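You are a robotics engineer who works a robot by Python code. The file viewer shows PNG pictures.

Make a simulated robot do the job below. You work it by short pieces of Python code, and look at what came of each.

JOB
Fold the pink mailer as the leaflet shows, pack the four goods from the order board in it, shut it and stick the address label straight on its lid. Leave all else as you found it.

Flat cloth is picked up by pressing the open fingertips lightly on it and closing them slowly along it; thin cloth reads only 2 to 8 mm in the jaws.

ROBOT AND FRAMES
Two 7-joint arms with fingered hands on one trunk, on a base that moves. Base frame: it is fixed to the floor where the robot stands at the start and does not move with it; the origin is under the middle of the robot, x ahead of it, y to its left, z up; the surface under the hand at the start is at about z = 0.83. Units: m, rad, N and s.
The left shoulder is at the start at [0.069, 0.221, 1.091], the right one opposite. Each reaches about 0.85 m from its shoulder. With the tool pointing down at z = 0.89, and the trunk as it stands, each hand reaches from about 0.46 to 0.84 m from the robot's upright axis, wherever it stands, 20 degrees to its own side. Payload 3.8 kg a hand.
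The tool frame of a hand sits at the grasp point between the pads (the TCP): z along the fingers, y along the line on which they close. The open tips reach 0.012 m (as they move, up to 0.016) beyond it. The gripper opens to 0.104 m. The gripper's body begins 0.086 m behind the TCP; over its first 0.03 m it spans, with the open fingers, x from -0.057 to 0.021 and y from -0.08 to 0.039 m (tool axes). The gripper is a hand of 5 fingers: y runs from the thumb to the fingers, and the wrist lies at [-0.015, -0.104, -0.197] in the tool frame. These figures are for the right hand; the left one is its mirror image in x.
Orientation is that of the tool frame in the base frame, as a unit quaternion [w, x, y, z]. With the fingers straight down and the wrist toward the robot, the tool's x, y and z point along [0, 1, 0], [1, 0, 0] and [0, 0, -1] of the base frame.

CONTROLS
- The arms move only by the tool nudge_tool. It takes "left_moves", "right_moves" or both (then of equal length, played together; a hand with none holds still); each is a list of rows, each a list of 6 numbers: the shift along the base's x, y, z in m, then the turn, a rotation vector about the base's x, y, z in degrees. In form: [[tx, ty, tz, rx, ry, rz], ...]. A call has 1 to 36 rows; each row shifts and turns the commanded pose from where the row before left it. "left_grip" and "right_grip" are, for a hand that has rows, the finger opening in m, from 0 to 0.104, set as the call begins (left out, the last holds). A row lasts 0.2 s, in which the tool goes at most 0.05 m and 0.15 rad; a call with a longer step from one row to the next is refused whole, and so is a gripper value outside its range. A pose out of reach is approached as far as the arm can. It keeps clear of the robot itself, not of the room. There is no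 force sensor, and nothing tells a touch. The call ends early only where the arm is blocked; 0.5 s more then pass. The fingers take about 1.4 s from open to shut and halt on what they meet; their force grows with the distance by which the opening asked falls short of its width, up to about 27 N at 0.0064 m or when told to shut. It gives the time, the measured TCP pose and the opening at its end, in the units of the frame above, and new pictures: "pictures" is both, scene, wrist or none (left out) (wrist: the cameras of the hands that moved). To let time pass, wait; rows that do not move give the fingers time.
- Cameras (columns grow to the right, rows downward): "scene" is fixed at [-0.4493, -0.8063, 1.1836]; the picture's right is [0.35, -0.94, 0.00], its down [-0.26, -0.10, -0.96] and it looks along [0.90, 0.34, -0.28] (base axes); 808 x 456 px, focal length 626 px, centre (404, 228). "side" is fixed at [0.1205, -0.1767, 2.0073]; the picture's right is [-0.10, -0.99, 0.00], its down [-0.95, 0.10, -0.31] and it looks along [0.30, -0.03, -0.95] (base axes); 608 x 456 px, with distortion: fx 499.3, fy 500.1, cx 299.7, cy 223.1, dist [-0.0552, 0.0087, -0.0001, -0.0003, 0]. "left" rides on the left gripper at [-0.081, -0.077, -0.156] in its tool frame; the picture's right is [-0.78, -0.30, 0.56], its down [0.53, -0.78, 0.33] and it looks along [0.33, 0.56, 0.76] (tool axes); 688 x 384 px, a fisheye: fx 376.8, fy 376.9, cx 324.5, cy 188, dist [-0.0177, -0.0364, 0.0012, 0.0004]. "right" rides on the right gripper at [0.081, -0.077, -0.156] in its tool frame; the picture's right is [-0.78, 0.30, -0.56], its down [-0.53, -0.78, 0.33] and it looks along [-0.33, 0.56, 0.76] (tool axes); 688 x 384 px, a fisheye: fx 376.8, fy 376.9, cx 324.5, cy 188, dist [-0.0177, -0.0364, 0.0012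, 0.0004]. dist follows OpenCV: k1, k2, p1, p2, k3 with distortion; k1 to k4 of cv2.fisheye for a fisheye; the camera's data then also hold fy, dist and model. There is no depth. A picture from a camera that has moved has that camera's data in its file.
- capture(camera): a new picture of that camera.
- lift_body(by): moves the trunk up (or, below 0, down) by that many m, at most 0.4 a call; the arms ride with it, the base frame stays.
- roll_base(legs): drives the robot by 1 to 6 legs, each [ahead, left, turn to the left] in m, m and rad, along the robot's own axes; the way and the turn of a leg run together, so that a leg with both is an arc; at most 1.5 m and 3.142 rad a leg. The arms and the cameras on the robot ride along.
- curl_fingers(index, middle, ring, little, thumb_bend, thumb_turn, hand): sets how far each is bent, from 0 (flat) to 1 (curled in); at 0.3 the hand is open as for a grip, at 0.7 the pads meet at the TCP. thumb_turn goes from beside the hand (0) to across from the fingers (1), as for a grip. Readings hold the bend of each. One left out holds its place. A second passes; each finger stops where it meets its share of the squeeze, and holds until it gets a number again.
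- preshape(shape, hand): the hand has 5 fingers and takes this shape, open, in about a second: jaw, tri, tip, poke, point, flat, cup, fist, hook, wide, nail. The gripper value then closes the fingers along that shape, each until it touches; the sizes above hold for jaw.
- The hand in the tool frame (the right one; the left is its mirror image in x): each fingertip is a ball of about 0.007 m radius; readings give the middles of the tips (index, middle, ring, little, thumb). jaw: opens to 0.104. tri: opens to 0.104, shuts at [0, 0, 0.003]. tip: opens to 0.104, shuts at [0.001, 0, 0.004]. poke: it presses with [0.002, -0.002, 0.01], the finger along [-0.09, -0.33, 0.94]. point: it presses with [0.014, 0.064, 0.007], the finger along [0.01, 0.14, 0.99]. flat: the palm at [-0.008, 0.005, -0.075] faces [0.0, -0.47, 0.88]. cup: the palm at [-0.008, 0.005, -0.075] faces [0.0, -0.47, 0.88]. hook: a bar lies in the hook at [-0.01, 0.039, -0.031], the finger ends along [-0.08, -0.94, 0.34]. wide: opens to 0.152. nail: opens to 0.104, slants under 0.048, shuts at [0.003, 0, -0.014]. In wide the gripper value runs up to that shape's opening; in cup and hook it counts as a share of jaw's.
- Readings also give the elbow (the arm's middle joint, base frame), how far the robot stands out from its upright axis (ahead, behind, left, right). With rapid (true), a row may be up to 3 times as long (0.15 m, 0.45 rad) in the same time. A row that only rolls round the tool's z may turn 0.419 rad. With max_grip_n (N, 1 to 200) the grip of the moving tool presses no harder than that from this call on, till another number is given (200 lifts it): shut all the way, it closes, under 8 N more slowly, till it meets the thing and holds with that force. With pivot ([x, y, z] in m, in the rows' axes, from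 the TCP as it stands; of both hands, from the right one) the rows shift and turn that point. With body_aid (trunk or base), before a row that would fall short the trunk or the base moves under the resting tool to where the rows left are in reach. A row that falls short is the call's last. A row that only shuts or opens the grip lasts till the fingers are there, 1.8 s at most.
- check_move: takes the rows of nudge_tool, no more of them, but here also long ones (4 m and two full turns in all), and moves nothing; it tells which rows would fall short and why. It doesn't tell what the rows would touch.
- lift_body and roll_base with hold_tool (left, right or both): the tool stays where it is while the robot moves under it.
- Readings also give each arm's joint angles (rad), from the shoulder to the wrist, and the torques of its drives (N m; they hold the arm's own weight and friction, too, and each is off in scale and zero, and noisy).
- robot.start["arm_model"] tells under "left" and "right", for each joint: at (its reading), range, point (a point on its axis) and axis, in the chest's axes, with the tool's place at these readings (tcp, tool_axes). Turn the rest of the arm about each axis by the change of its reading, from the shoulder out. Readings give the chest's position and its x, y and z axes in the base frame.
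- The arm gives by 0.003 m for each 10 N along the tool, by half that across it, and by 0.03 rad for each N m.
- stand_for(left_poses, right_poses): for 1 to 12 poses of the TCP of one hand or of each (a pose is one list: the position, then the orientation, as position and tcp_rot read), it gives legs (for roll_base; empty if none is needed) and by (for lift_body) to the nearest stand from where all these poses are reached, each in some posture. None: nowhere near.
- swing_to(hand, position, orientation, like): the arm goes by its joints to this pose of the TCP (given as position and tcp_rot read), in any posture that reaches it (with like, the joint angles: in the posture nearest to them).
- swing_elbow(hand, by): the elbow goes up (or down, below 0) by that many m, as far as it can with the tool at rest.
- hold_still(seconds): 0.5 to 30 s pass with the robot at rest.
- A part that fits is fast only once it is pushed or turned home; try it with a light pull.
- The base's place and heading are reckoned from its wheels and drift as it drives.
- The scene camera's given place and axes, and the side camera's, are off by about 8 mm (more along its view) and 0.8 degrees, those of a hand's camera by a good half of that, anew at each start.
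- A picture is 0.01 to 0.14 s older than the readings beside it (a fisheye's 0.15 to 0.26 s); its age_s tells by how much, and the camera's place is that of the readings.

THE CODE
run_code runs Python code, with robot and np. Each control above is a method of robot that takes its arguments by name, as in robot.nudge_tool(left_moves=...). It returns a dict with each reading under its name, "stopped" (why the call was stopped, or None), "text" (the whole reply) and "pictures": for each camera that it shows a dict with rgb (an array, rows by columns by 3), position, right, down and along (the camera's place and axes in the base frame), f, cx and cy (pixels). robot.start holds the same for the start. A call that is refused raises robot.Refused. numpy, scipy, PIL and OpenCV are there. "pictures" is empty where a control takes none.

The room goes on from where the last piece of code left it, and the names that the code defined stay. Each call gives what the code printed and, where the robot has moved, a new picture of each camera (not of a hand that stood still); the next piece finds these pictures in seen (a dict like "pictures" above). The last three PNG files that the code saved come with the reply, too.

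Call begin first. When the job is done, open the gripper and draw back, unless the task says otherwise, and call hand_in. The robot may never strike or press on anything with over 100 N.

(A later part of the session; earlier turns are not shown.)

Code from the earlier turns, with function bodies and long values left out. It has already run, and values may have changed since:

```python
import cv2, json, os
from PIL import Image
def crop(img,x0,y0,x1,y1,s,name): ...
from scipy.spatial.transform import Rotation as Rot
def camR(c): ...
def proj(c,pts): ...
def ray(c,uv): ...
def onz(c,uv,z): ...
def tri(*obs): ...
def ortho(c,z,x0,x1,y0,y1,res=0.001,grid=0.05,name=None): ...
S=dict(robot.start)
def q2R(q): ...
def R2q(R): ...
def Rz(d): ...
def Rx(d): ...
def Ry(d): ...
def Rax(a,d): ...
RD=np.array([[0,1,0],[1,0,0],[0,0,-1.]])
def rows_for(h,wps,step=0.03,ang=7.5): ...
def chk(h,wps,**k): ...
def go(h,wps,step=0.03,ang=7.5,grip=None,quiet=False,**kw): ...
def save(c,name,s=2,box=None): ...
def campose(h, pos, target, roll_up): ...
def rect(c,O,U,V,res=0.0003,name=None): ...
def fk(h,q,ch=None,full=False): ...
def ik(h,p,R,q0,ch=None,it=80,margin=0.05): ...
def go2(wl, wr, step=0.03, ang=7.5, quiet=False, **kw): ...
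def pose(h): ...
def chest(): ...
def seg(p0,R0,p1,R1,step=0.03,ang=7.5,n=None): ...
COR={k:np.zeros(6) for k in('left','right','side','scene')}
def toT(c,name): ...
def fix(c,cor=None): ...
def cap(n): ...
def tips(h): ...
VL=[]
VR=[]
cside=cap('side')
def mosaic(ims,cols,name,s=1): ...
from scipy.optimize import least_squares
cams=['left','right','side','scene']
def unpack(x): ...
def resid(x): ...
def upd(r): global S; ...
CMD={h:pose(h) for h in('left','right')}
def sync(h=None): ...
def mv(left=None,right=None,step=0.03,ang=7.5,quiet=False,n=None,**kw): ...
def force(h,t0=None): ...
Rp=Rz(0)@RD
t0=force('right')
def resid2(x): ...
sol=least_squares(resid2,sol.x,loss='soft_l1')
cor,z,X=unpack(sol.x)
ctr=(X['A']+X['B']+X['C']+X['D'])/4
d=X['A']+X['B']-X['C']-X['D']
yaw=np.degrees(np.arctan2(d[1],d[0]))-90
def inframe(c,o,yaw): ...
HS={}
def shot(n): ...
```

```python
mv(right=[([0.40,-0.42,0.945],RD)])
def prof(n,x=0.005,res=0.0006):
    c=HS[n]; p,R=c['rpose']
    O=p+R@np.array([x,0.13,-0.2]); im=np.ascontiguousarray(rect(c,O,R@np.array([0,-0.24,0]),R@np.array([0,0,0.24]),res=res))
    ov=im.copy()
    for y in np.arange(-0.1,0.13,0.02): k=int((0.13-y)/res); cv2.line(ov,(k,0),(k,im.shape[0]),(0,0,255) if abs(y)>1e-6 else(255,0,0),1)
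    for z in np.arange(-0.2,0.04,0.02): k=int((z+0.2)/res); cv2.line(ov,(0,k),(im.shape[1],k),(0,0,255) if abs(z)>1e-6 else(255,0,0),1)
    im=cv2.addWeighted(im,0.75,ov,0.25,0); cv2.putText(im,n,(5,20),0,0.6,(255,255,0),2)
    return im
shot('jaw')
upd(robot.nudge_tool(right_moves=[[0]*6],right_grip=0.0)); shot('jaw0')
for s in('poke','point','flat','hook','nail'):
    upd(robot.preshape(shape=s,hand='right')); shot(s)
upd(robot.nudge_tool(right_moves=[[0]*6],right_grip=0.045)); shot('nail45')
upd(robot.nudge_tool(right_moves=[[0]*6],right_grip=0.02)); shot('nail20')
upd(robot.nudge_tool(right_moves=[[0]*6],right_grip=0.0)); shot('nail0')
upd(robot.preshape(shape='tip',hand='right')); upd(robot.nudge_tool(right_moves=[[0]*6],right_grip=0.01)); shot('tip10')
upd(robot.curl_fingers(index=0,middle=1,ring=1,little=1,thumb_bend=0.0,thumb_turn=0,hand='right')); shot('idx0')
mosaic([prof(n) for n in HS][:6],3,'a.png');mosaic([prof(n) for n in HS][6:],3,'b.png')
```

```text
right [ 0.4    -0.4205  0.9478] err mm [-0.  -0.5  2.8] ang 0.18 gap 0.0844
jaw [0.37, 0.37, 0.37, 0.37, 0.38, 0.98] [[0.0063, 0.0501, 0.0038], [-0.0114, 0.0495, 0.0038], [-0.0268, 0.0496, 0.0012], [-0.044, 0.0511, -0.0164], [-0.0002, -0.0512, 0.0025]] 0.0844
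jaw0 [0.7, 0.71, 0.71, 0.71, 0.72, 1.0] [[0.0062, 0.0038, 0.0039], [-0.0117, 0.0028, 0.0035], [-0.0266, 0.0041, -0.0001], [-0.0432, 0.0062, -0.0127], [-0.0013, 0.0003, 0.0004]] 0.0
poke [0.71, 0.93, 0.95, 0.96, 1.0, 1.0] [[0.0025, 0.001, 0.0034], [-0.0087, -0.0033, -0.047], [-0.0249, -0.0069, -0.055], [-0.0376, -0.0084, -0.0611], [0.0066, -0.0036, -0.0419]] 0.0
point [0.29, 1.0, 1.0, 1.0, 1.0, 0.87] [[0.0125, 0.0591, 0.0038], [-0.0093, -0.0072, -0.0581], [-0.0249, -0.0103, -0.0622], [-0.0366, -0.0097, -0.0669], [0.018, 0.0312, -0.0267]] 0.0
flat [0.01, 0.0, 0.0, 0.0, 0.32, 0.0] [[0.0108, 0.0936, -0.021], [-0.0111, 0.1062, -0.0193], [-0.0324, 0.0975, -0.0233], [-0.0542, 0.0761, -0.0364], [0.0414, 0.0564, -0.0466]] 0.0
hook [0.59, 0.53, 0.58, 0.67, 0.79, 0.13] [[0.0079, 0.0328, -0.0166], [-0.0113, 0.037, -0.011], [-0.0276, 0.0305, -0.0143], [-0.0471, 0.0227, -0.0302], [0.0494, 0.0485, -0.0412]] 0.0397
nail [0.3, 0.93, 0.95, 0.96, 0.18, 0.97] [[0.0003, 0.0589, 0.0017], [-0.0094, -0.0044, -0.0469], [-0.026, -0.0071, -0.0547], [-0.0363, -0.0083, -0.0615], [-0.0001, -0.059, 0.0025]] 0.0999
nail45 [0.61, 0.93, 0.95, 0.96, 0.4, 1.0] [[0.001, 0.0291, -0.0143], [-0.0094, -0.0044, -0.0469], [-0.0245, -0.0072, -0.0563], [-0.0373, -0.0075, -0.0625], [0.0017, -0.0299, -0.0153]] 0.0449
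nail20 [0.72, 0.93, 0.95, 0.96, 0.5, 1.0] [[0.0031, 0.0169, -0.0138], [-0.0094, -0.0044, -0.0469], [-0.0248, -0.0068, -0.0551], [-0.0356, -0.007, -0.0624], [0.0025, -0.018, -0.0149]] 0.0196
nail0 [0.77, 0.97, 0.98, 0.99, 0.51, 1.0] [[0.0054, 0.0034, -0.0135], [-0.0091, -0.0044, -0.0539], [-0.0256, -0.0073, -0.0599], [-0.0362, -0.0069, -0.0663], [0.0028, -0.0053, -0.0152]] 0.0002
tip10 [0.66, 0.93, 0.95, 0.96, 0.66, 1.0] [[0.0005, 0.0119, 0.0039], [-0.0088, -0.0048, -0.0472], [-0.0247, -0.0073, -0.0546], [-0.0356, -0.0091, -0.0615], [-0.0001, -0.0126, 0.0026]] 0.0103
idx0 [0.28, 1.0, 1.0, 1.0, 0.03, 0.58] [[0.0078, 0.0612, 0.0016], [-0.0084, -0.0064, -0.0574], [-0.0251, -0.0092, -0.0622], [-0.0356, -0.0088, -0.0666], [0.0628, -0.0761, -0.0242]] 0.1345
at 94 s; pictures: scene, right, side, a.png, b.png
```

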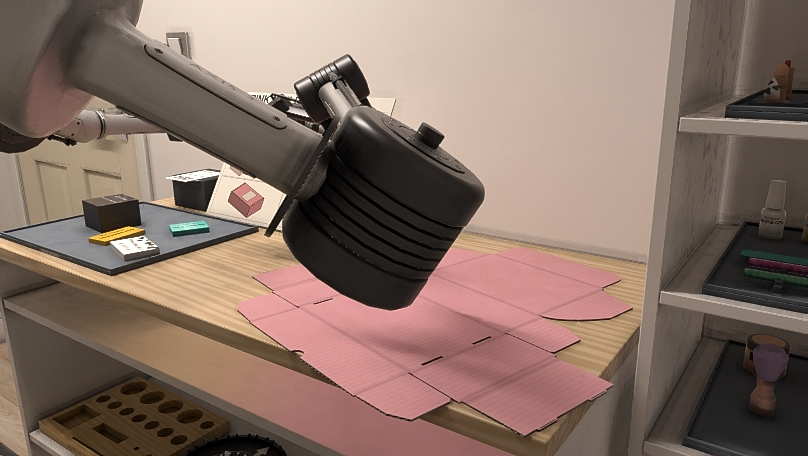

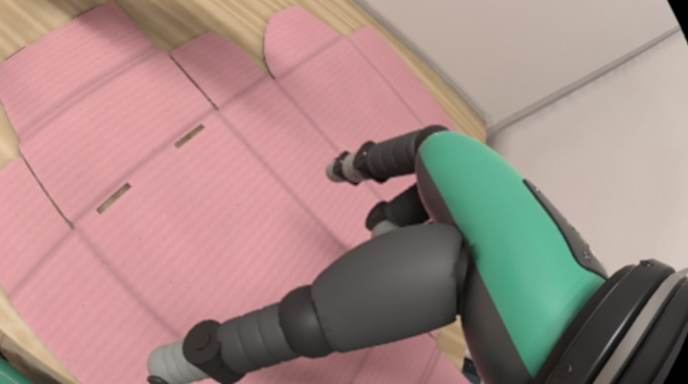

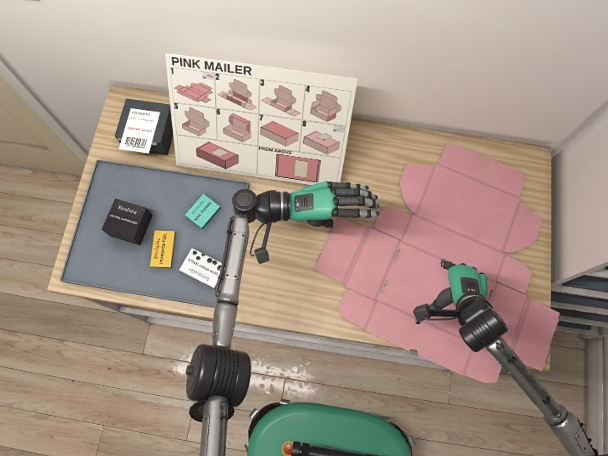

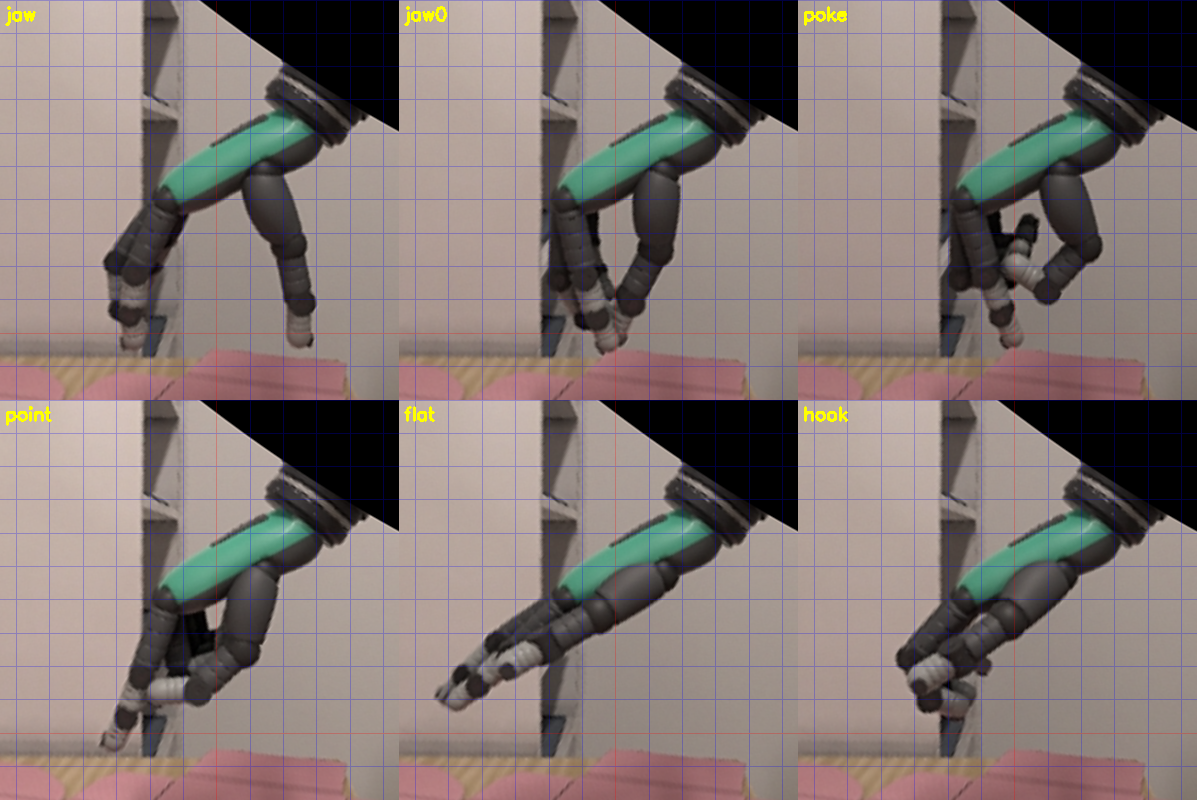

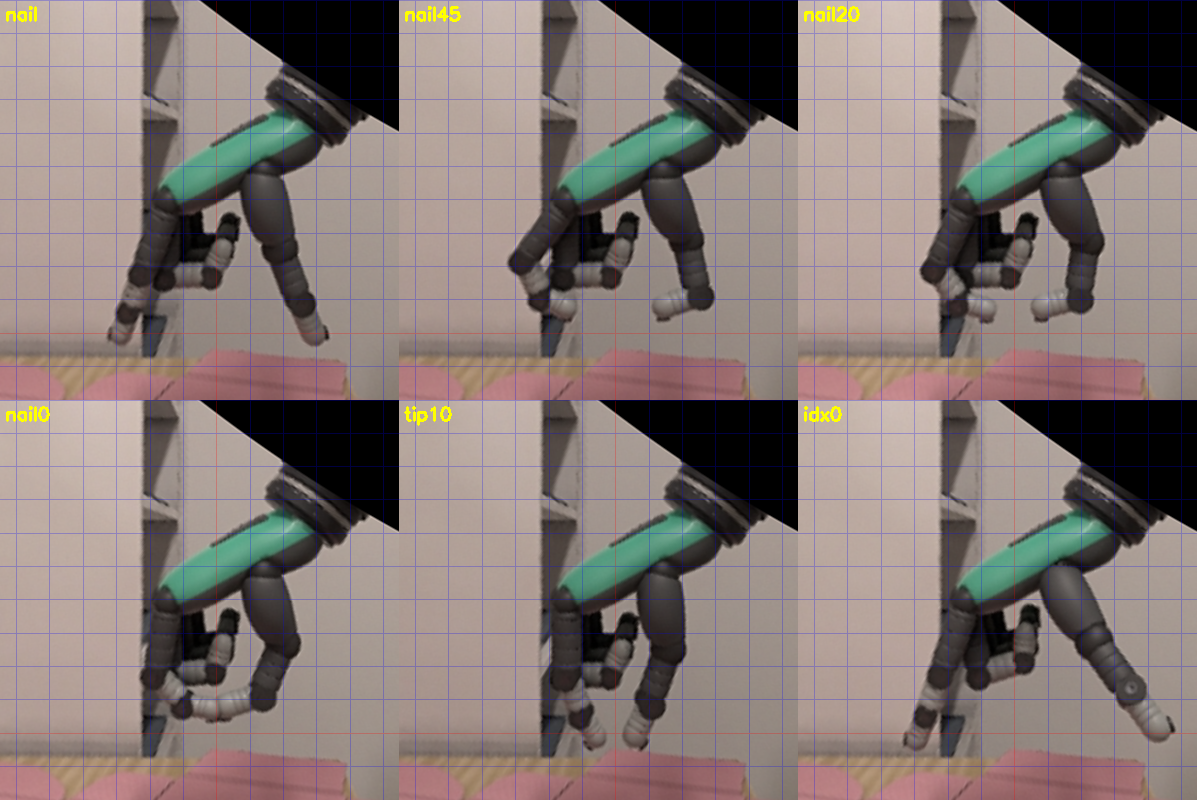

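```python
ZT=0.830; TK=0.003
BOX=dict(x=ctr[0],y=ctr[1],yaw=yaw,front=0,back=0,lid=0,tuck=0,wingL=0,wingR=0,eFL=0,eFR=0,eBL=0,eBR=0,sideL=0,sideR=0,spL=0,spR=0,inL=0,inR=0)
def Hm(R=np.eye(3),t=(0,0,0)):
    M=np.eye(4); M[:3,:3]=R; M[:3,3]=t; return M
def hinge(pt,dirdeg,ang):
    # child frame: origin on crease, x pointing away from the parent, z the inside normal
    return Hm(Rz(dirdeg),(pt[0],pt[1],0))@Hm(Ry(-ang))
def frames(B):
    F={}; F['floor']=Hm(Rz(B['yaw']),(B['x'],B['y'],B.get('z',ZT+TK/2)))
    F['front']=F['floor']@hinge((-0.079,0),180,B['front'])
    F['back']=F['floor']@hinge((0.079,0),0,B['back'])
    F['lid']=F['back']@hinge((0.079,0),0,B['lid'])
    F['tuck']=F['lid']@hinge((0.155,0),0,B['tuck'])
    for s,k in((1,'L'),(-1,'R')):
        F['wing'+k]=F['lid']@hinge((0,0.115*s),90*s,B['wing'+k])
        F['eB'+k]=F['back']@hinge((0,0.123*s),90*s,B['eB'+k])
        F['eF'+k]=F['front']@hinge((0,-0.123*s),-90*s,B['eF'+k])
        F['side'+k]=F['floor']@hinge((0,0.126*s),90*s,B['side'+k])
        F['sp'+k]=F['side'+k]@hinge((0.079,0),0,B['sp'+k])
        F['in'+k]=F['sp'+k]@hinge((0.008,0),0,B['in'+k])
    return F
def rectp(l,w): return [(0,-w),(l,-w),(l,w),(0,w)]
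POLY={'floor':[(-0.079,-0.126),(0.079,-0.126),(0.079,0.126),(-0.079,0.126)],'front':rectp(0.080,0.123),'back':rectp(0.079,0.123),'lid':rectp(0.155,0.115),
 'tuck':[(0,-0.111),(0.06,-0.111),(0.069,-0.106),(0.072,-0.097),(0.072,0.097),(0.069,0.106),(0.06,0.111),(0,0.111)]}
wing=[(0,0.002),(0.02,0.007),(0.04,0.02),(0.058,0.043),(0.069,0.07),(0.069,0.122),(0,0.147)]
ear=[(0,0.003),(0.077,0.003),(0.077,0.061),(0.055,0.073),(0,0.077)]
for s,k in((1,'L'),(-1,'R')):
    POLY['wing'+k]=[(a,-s*b) for a,b in wing]; POLY['eB'+k]=[(a,-s*b) for a,b in ear]; POLY['eF'+k]=[(a,s*b) for a,b in ear]
    POLY['side'+k]=rectp(0.079,0.080); POLY['sp'+k]=rectp(0.008,0.077); POLY['in'+k]=[(0,-0.077),(0.076,-0.073),(0.076,0.073),(0,0.077)]
def bp(B,name,p):
    p=list(p)+[0]*(3-len(p)); return (frames(B)[name]@np.r_[p,1])[:3]
def polys(B):
    F=frames(B); return {k:np.array([(F[k]@np.array([a,b,0,1]))[:3] for a,b in v]) for k,v in POLY.items()}
def overlay(c,B,s=2,only=None,col=(0,255,255),box=None):
    im=cv2.resize(c['rgb'],None,fx=s,fy=s,interpolation=cv2.INTER_CUBIC)
    for k,v in polys(B).items():
        if only and k not in only: continue
        pts=np.concatenate([np.linspace(v[i],v[(i+1)%len(v)],8) for i in range(len(v))])
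        uv=(proj(c,pts)+0.5)*s-0.5
        if np.abs(uv).max()<4000: cv2.polylines(im,[np.round(uv*16).astype(np.int32)],True,col,1,cv2.LINE_AA,4)
    if box: im=im[box[1]*s:box[3]*s,box[0]*s:box[2]*s]
    return im
def png(im,n): Image.fromarray(im).save(n)
mv(left=[([0.40,-0.10,1.02],Rz(-30)@Ry(-10)@RD)])
upd(robot.preshape(shape='jaw',hand='right'))
mv(right=[([ctr[0],ctr[1],0.90],Rz(10)@RD),([ctr[0],ctr[1],0.86],None)],right_grip=0.095)
t0=force('right')
mv(right=[([ctr[0],ctr[1],0.8385],None)],step=0.008); print(force('right',t0),tips('right')[:,2])
mv(right=[([0.388,-0.372,0.8385],Rz(26)@RD)],step=0.008,ang=2); print(force('right',t0),tips('right')[:,2])
mv(right=[([0.388,-0.372,0.90],None)],step=0.015)
BOX.update(x=0.388,y=-0.372,yaw=0)
c=cap('side'); png(overlay(c,BOX,3,box=(280,120,580,400)),'a.png')
c=cap('left'); png(overlay(c,BOX),'b.png')
```

```text
left [ 0.3996 -0.0972  1.0222] err mm [-0.4  2.8  2.2] ang 0.45 gap 0.1039
right [ 0.4161 -0.4294  0.8634] err mm [-0.3 -1.1  3.4] ang 0.2 gap 0.0945
right [ 0.4168 -0.4294  0.8439] err mm [ 0.5 -1.1  5.4] ang 0.45 gap 0.0941
[-1.1719  0.3792  4.7251] [0.8402 0.8407 0.8439 0.8623 0.841 ]
right [ 0.3886 -0.3748  0.8446] err mm [ 0.6 -2.8  6.1] ang 0.99 gap 0.0929
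[-3.0767 -6.0452  8.6453] [0.8413 0.8418 0.8451 0.8635 0.8409]
right [ 0.3881 -0.3747  0.9028] err mm [ 0.1 -2.7  2.8] ang 0.39 gap 0.0929
at 104 s; pictures: scene, right, left, side, a.png, b.png
```

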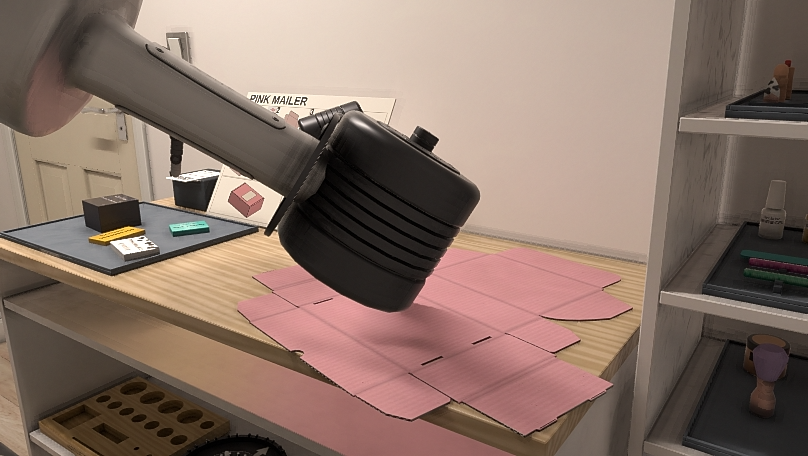

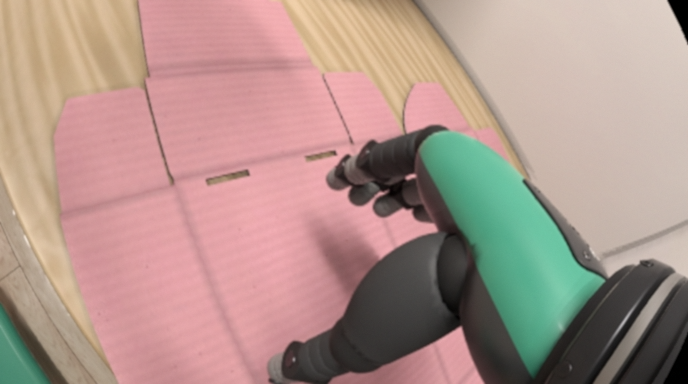

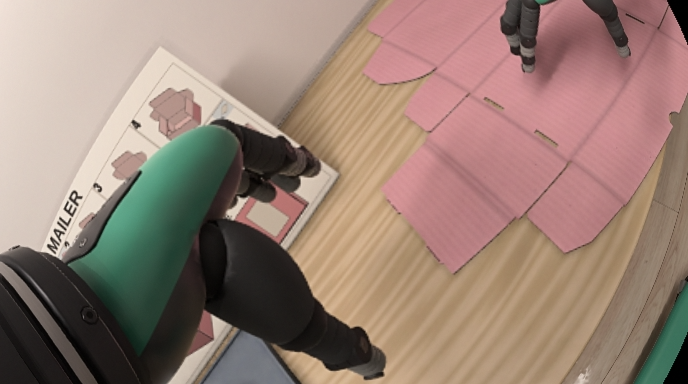

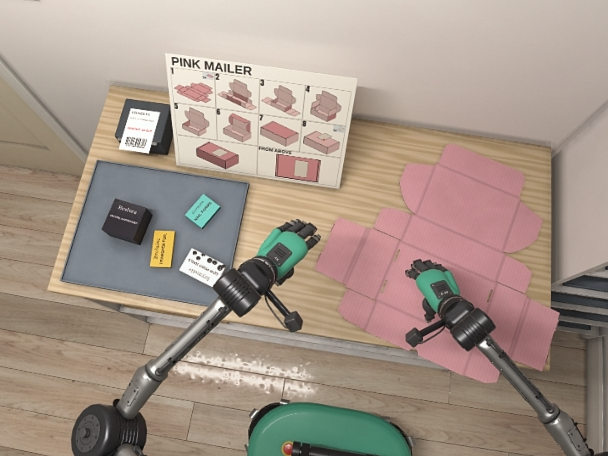

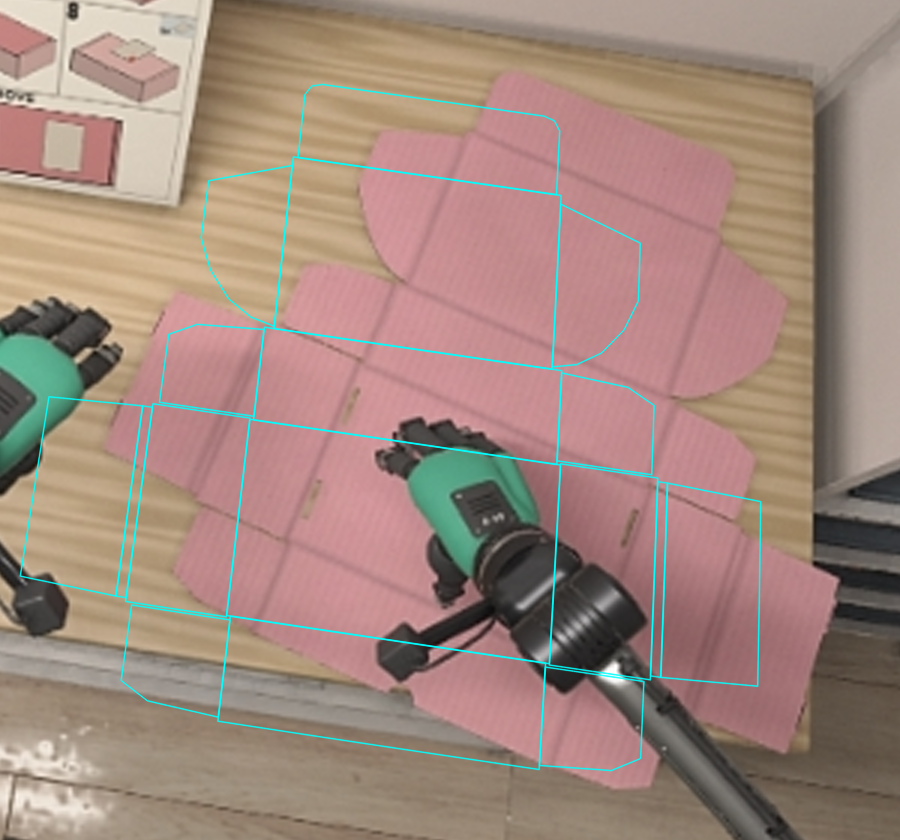

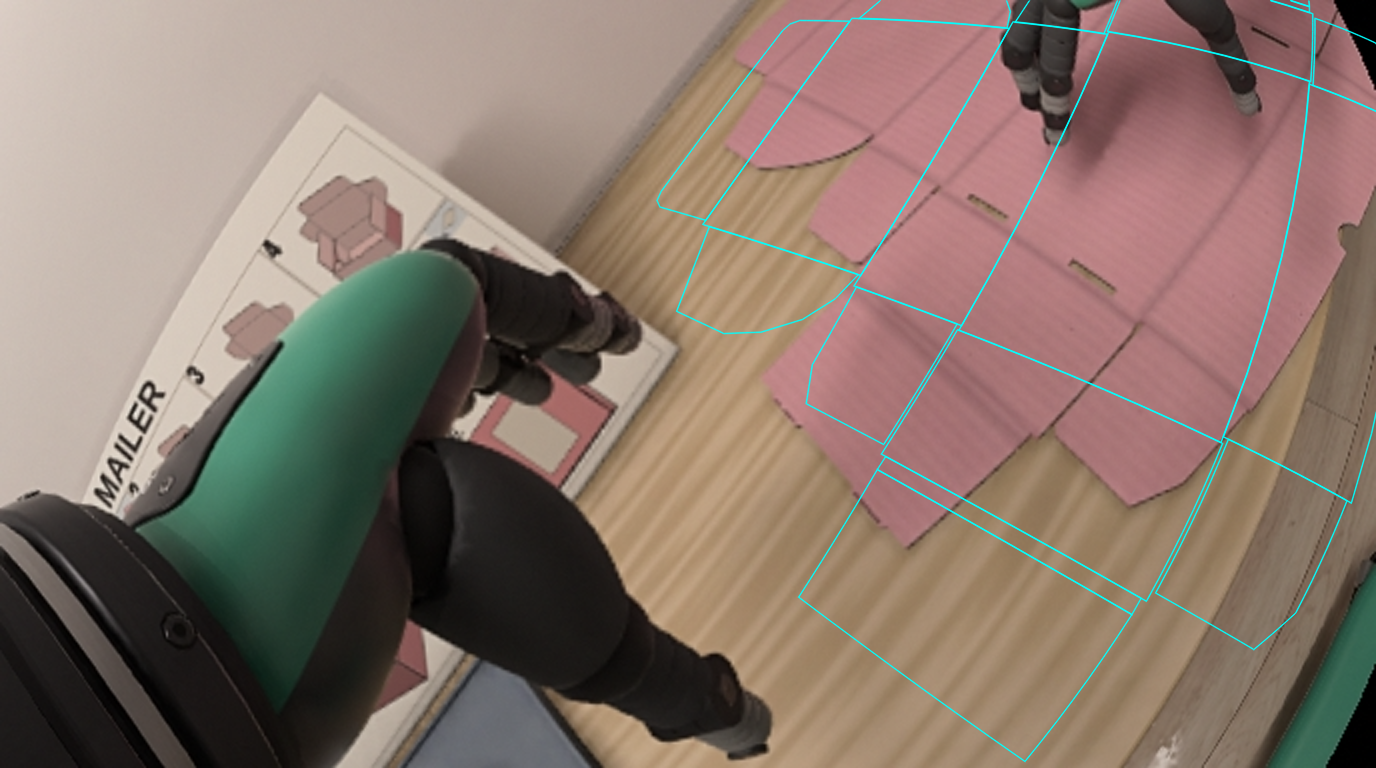

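```python
BOX.update(x=ctr[0],y=ctr[1],yaw=yaw)
def trim(h,g=0.6):
    p,R=pose(h); CMD[h]=(CMD[h][0]+g*(p-CMD[h][0]), Rot.from_rotvec(g*Rot.from_matrix(R@CMD[h][1].T).as_rotvec()).as_matrix()@CMD[h][1])
trim('right',0.9);trim('left',0.8)
def shape(h,s,wait=0.5):
    upd(robot.preshape(shape=s,hand=h))
    if wait: upd(robot.hold_still(seconds=wait))
def ft(h,i=1): return np.array(S[h+'_fingertips'][i])
def at(pt,R,off): return (np.array(pt,float)-R@np.array(off),R)
shape('right','flat',1.0); print(S['right_fingertips'])
Rf=Rz(20)@RD; o=ft('right')
tgt=bp(BOX,'floor',(0.06,0.0)); tgt[2]=0.8403
mv(right=[at(tgt+[0,0,0.04],Rf,o),at(tgt+[0,0,0.012],Rf,o)]); trim('right')
t0=force('right')
mv(right=[at(tgt+[0,0,-0.005],Rf,o)],step=0.008); print(force('right',t0),tips('right')[:,2])
mv(right=[at(tgt+[-0.012,0.025,-0.005],Rf,o)],step=0.006); print(force('right',t0),tips('right')[:,2])
c=cap('left'); png(overlay(c,BOX),'b.png')
```

```text
[[0.012, 0.0962, -0.0255], [-0.0106, 0.1069, -0.0185], [-0.0326, 0.0988, -0.0241], [-0.0545, 0.0757, -0.0363], [0.0408, 0.0572, -0.0466]]
right [ 0.3711 -0.4679  0.833 ] err mm [ 1.1  3.6 -0.8] ang 0.31 gap 0.0958
right [ 0.3689 -0.4696  0.8164] err mm [-1.   1.9 -0.4] ang 0.55 gap 0.0958
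[-1.9525 -0.0454  3.0993] [0.8428 0.8386 0.8413 0.8532 0.8636]
right [ 0.3575 -0.4456  0.8157] err mm [-0.5  0.9 -1.1] ang 0.9 gap 0.0958
[-2.4086 -3.7214  6.3439] [0.8424 0.8383 0.841  0.8529 0.8631]
at 110 s; pictures: scene, right, side, b.png
```

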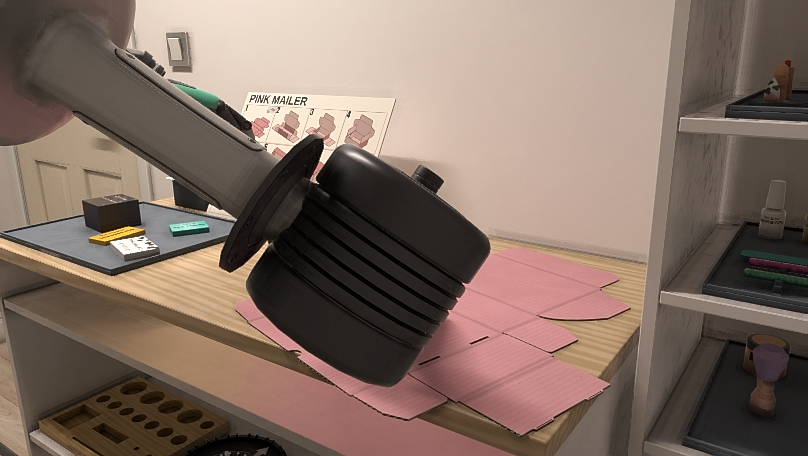

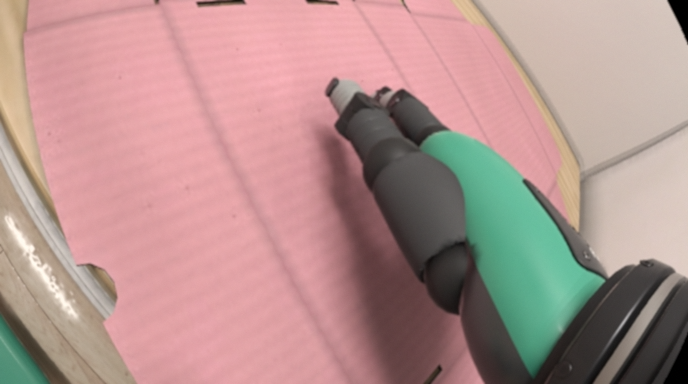

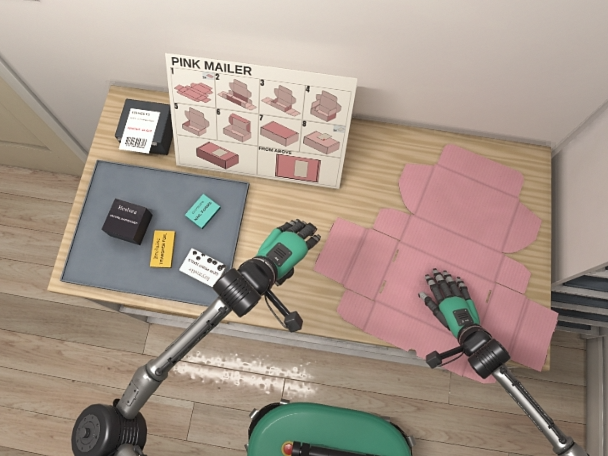

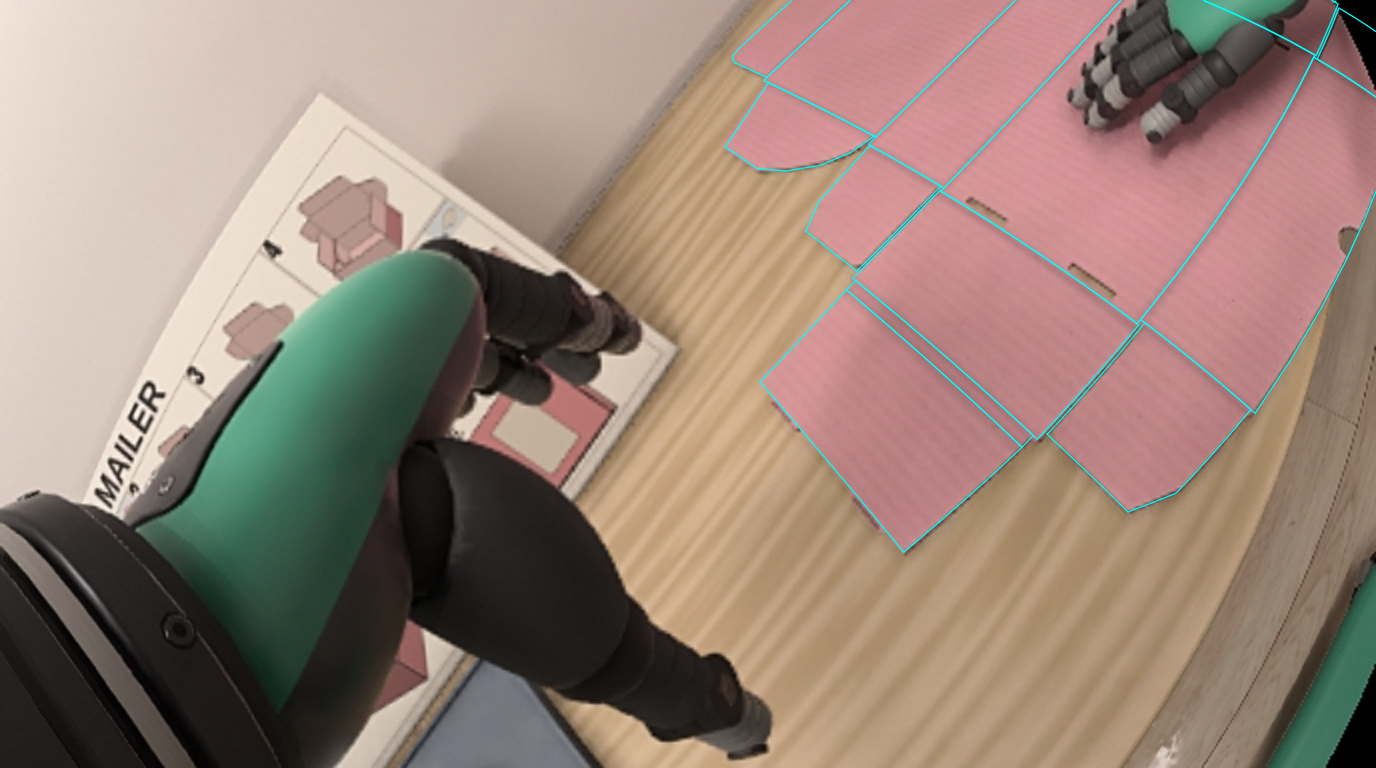

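```python
mv(right=[at(tgt+[-0.012,0.025,-0.011],Rf,o)],step=0.008); print(force('right',t0),tips('right')[:,2],S['right_fingertips'])
mv(right=[at(tgt+[-0.024,0.05,-0.011],Rf,o)],step=0.005); print(force('right',t0),tips('right')[:,2])
c=cap('left'); png(overlay(c,BOX),'b.png')
```

```text
right [ 0.3573 -0.4452  0.8123] err mm [-0.6  1.2  1.5] ang 1.49 gap 0.0958
[-1.5531 -2.9423  7.7276] [0.8402 0.8377 0.8387 0.8502 0.8604] [[0.012, 0.0962, -0.0255], [-0.0095, 0.1088, -0.0228], [-0.0326, 0.0988, -0.0241], [-0.0545, 0.0757, -0.0363], [0.0408, 0.0572, -0.0466]]
right [ 0.3486 -0.4216  0.813 ] err mm [ 2.7 -0.2  2.2] ang 1.83 gap 0.0958
[-3.5677 -7.2372 12.2295] [0.8412 0.8369 0.8398 0.8513 0.8613]
at 112 s; pictures: scene, right, side, b.png
```

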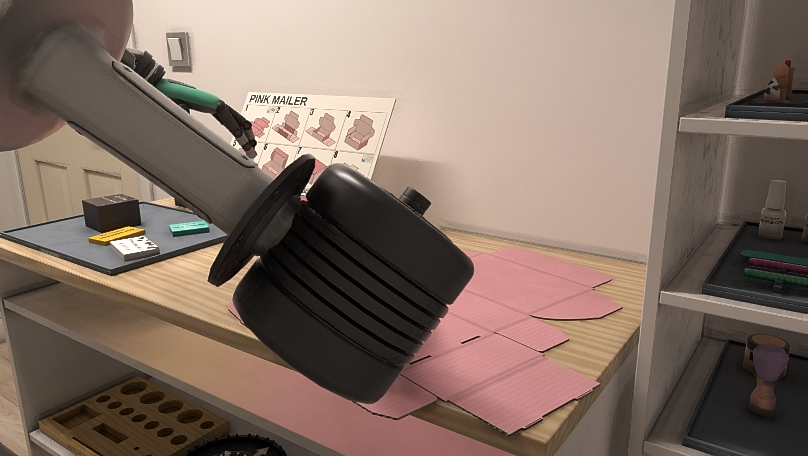

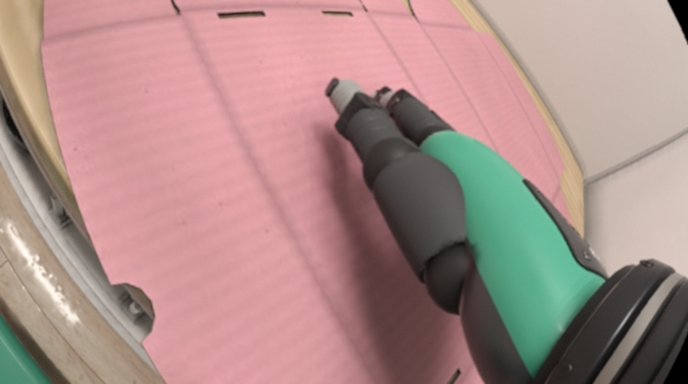

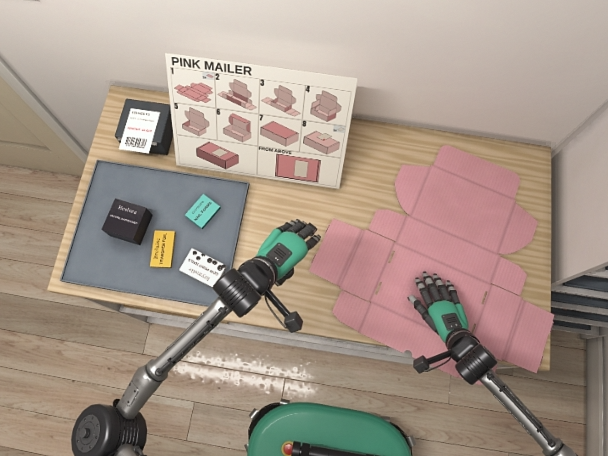

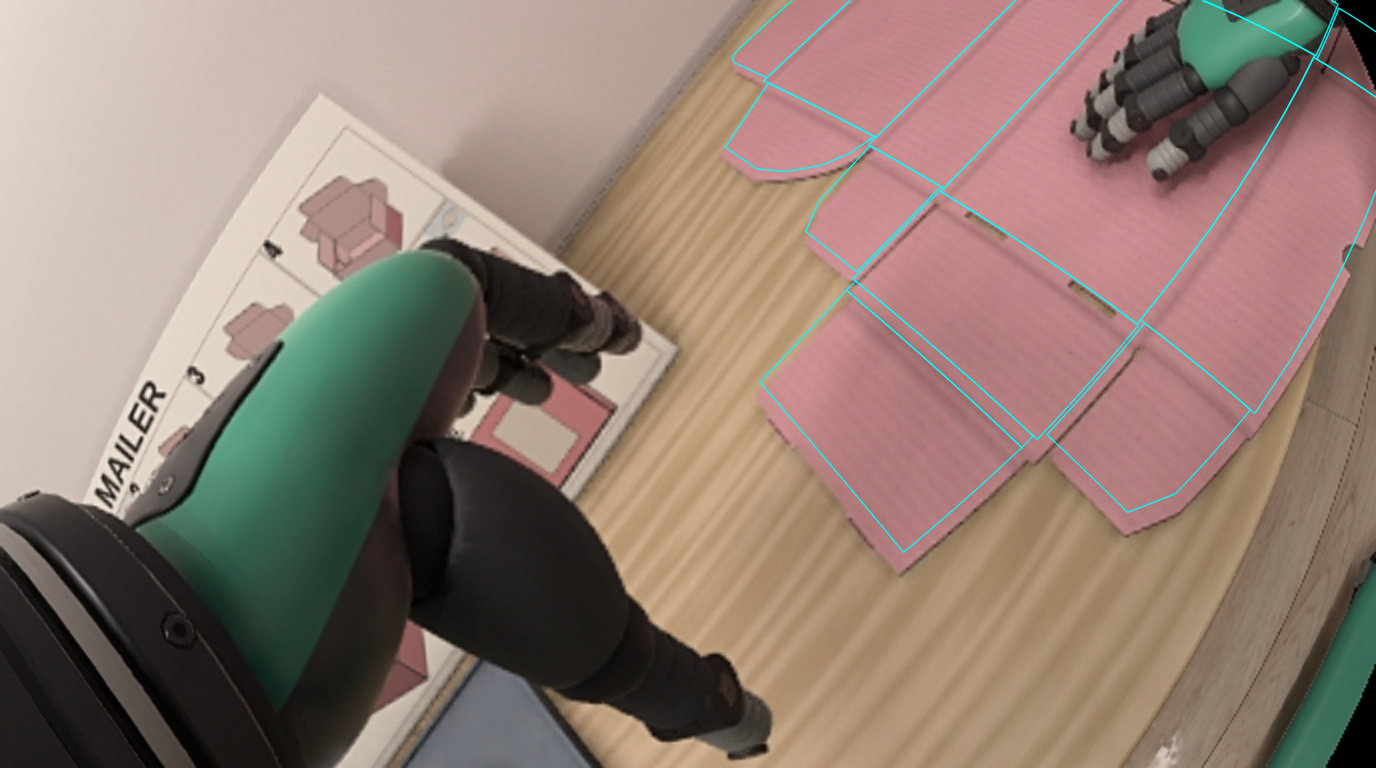

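```python
from scipy.optimize import minimize
def masks(c):
    im=cv2.GaussianBlur(c['rgb'],(3,3),0.7).astype(float); r,g,b=im[...,0],im[...,1],im[...,2]
    pink=(r>g*1.2)&(b>g*0.93)&(r>70)
    robot_=((r<g*1.06)|(r<75))&~pink
    robot_=cv2.dilate(robot_.astype(np.uint8),np.ones((3,3),np.uint8))>0
    return pink,robot_
def render(c,B,ss=2):
    H,Wd=c['rgb'].shape[:2]; m=np.zeros((H*ss,Wd*ss),np.uint8); nseg=5 if c.get('model')=='fisheye' else 2
    for k,v in polys(B).items():
        pts=np.concatenate([np.linspace(v[i],v[(i+1)%len(v)],nseg)[:-1] for i in range(len(v))])
        uv=(proj(c,pts)+0.5)*ss-0.5
        if np.abs(uv).max()<6000: cv2.fillPoly(m,[np.round(uv*16).astype(np.int32)],255,cv2.LINE_AA,4)
    return cv2.resize(m,(Wd,H),interpolation=cv2.INTER_AREA)/255.
def fitsil(cs,B,keys,iters=2):
    B=dict(B); data=[]
    for c in cs:
        pk,rb=masks(c); near=cv2.dilate((render(c,B)>0.5).astype(np.uint8),np.ones((41,41),np.uint8))>0
        data.append((c,cv2.GaussianBlur(pk.astype(np.float32),(0,0),1.0),near&~rb))
    sc=np.array([0.001 if k in('x','y','z') else 0.3 if k=='yaw' else 1.0 for k in keys]); x0=np.array([B[k] for k in keys],float)
    def res(x):
        b=dict(B); b.update(dict(zip(keys,x0+x*sc)))
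        return np.concatenate([(cv2.GaussianBlur(render(c,b).astype(np.float32),(0,0),1.0)-pk)[w] for c,pk,w in data])
    x=np.zeros(len(keys))
    for it in range(25):
        r0=res(x); J=np.stack([(res(x+e*1.5)-res(x-e*1.5))/3 for e in np.eye(len(keys))],1)
        dx=-np.linalg.solve(J.T@J+0.05*np.eye(len(keys)),J.T@r0); x=x+np.clip(dx*1.3,-6,6)
        if np.abs(dx).max()<0.1: break
    B.update(dict(zip(keys,[float(a) for a in x0+x*sc]))); print({k:round(B[k],4) for k in keys},'it',it,'err',round(float((r0**2).sum()),1))
    return B
def fitpts(obs,B,keys):
    B=dict(B); x0=np.array([B[k] for k in keys],float); sc=np.array([0.001 if k in('x','y','z') else 1.0 for k in keys])
    def res(x):
        b=dict(B); b.update(dict(zip(keys,x0+x*sc)))
        return np.concatenate([proj(c,bp(b,n,p))[0]-np.array(uv) for c,n,p,uv in obs]+[x*0.002])
    s=least_squares(res,np.zeros(len(keys)),loss='soft_l1',f_scale=2); B.update(dict(zip(keys,[float(a) for a in x0+s.x*sc])))
    print({k:round(B[k],4) for k in keys},'res',s.fun[:-len(keys)].round(1)); return B
cs=cap('side')
BOX=fitsil([cs,c],BOX,['x','y','yaw'])
shape('left','flat',1.0); ol=ft('left')
RfL=Rz(-30)@RD; tl=bp(BOX,'floor',(0.045,0.19)); tl[2]=0.8403
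mv(left=[at(tl+[0,0,0.05],RfL,ol),at(tl+[0,0,0.012],RfL,ol)]); trim('left',0.8)
t0l=force('left')
mv(left=[at(tl+[0,0,-0.013],RfL,ol)],right=[(CMD['right'][0]+[0,0,-0.002],None)],step=0.008); print(force('left',t0l))
def rigid(p,R,B0,B1):
    Rr=Rz(B1['yaw']-B0['yaw']); return (Rr@(p-[B0['x'],B0['y'],0])+[B1['x'],B1['y'],0],Rr@R)
B1=dict(BOX,x=0.388,y=-0.378,yaw=0.5)
mv(left=[rigid(*CMD['left'],BOX,B1)],right=[rigid(*CMD['right'],BOX,B1)],step=0.005,ang=1.2)
cs=cap('side'); cc=cap('scene')
BOX=fitsil([cs],B1,['x','y','yaw']); png(overlay(cs,BOX,3,box=(280,120,580,400)),'a.png')
```

```text
{'x': 0.4116, 'y': -0.4184, 'yaw': -16.0661} it 4 err 1146.3
left [ 0.4117 -0.2038  0.8359] err mm [1.3 0.7 2. ] ang 0.29 gap 0.0002
left [ 0.4114 -0.2053  0.8127] err mm [ 1.  -0.8  3.8] ang 1.41 gap 0.0002
right [ 0.3481 -0.4225  0.814 ] err mm [ 2.2 -1.1  5.2] ang 2.33 gap 0.0958
[ 2.4381 -0.4906  5.0927]
left [ 0.3309 -0.1775  0.8144] err mm [ 5.  -4.2  5.5] ang 1.83 gap 0.0002
right [ 0.328  -0.3995  0.8149] err mm [2.1 0.1 6.1] ang 1.96 gap 0.0958
{'x': 0.3903, 'y': -0.3898, 'yaw': -8.757} it 10 err 351.1
at 123 s; pictures: scene, right, left, side, a.png
```

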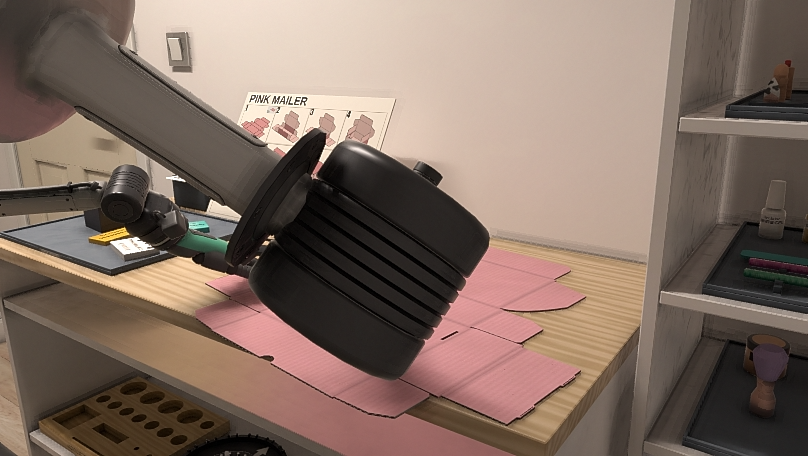

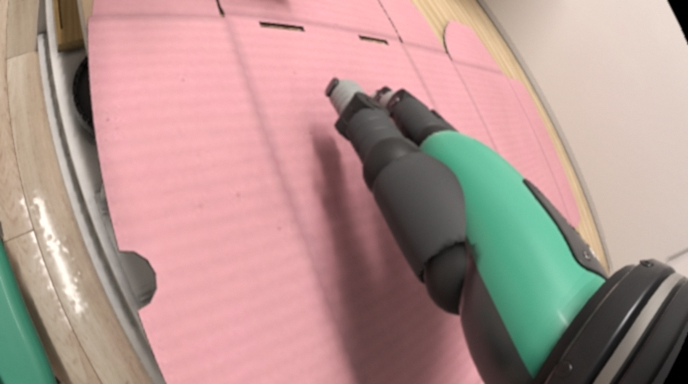

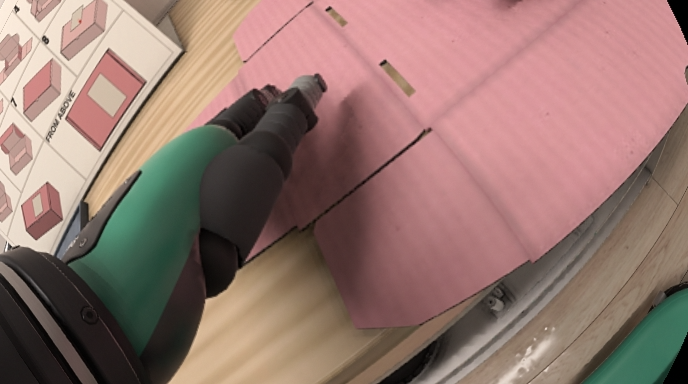

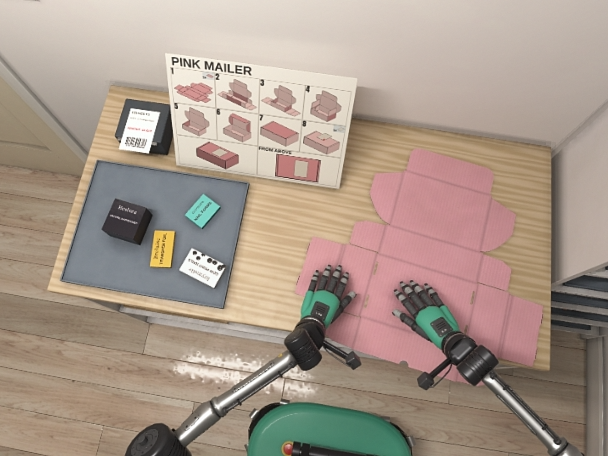

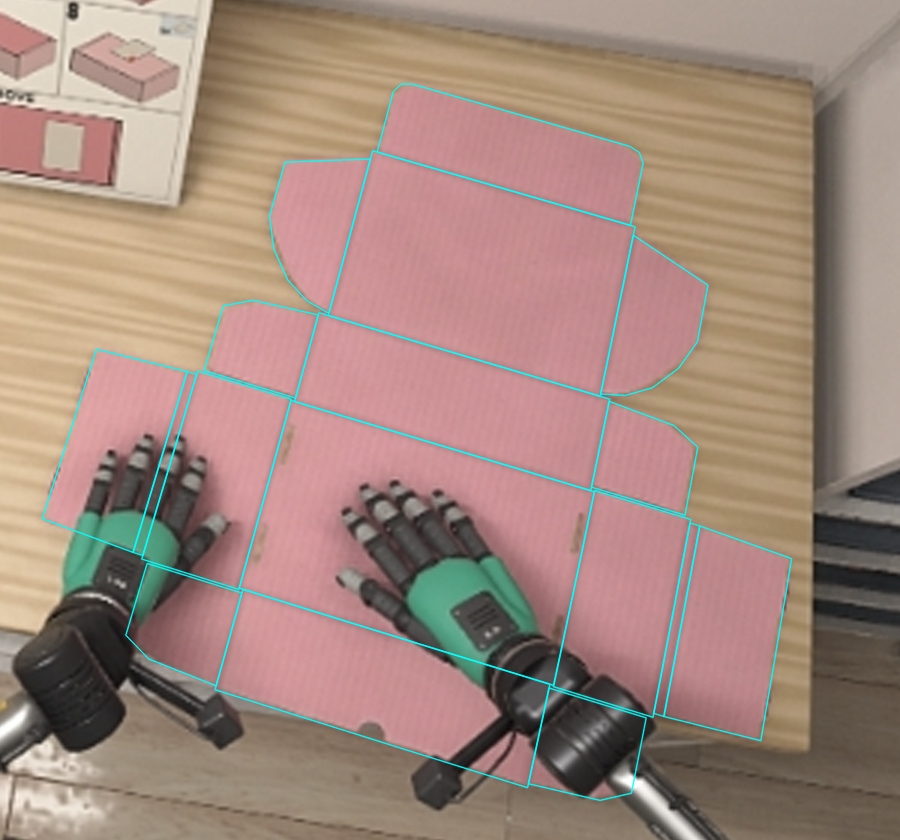

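```python
mv(left=[(CMD['left'][0]+[0,0,-0.003],None)],right=[(CMD['right'][0]+[0,0,-0.002],None)])
B1=dict(BOX,x=0.388,y=-0.372,yaw=4)
pl,Rl=rigid(*CMD['left'],BOX,B1); pr,Rr=rigid(*CMD['right'],BOX,B1)
mv(left=[(pl,Rl)],right=[(pr,Rr)],step=0.005,ang=1.2)
print(force('left',t0l),force('right',t0))
mv(left=[(pl+[0,0,0.06],None)],right=[(pr+[0,0,0.06],None)],step=0.015)
cs=cap('side'); cl=cap('left'); cr=cap('right')
BOX=fitsil([cs],dict(B1,yaw=0),['x','y','yaw']); png(overlay(cs,BOX,3,box=(280,120,580,400)),'a.png')
print(S['left_elbow'],S['right_elbow'])
```

```text
left [ 0.3297 -0.1779  0.8127] err mm [ 3.8 -4.5  6.8] ang 2.42 gap 0.0002
right [ 0.327  -0.4012  0.8134] err mm [ 1.1 -1.5  6.6] ang 2.39 gap 0.0958
left [ 0.2843 -0.1755  0.812 ] err mm [ 7.  -0.4  6.1] ang 2.74 gap 0.0002
right [ 0.3288 -0.3941  0.8132] err mm [1.4 1.8 6.4] ang 2.52 gap 0.0958
[18.6232 -3.2581  9.7255] [-2.08   -4.4086 13.8526]
left [ 0.2809 -0.1754  0.8637] err mm [ 3.6 -0.2 -2.2] ang 0.25 gap 0.0002
right [ 0.3272 -0.3949  0.8671] err mm [-0.1  1.   0.3] ang 0.36 gap 0.0958
{'x': 0.3754, 'y': -0.3741, 'yaw': -2.1126} it 6 err 318.0
[-0.006, 0.0976, 1.0079] [-0.1454, -0.697, 1.1142]
at 127 s; pictures: scene, right, left, side, a.png
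```

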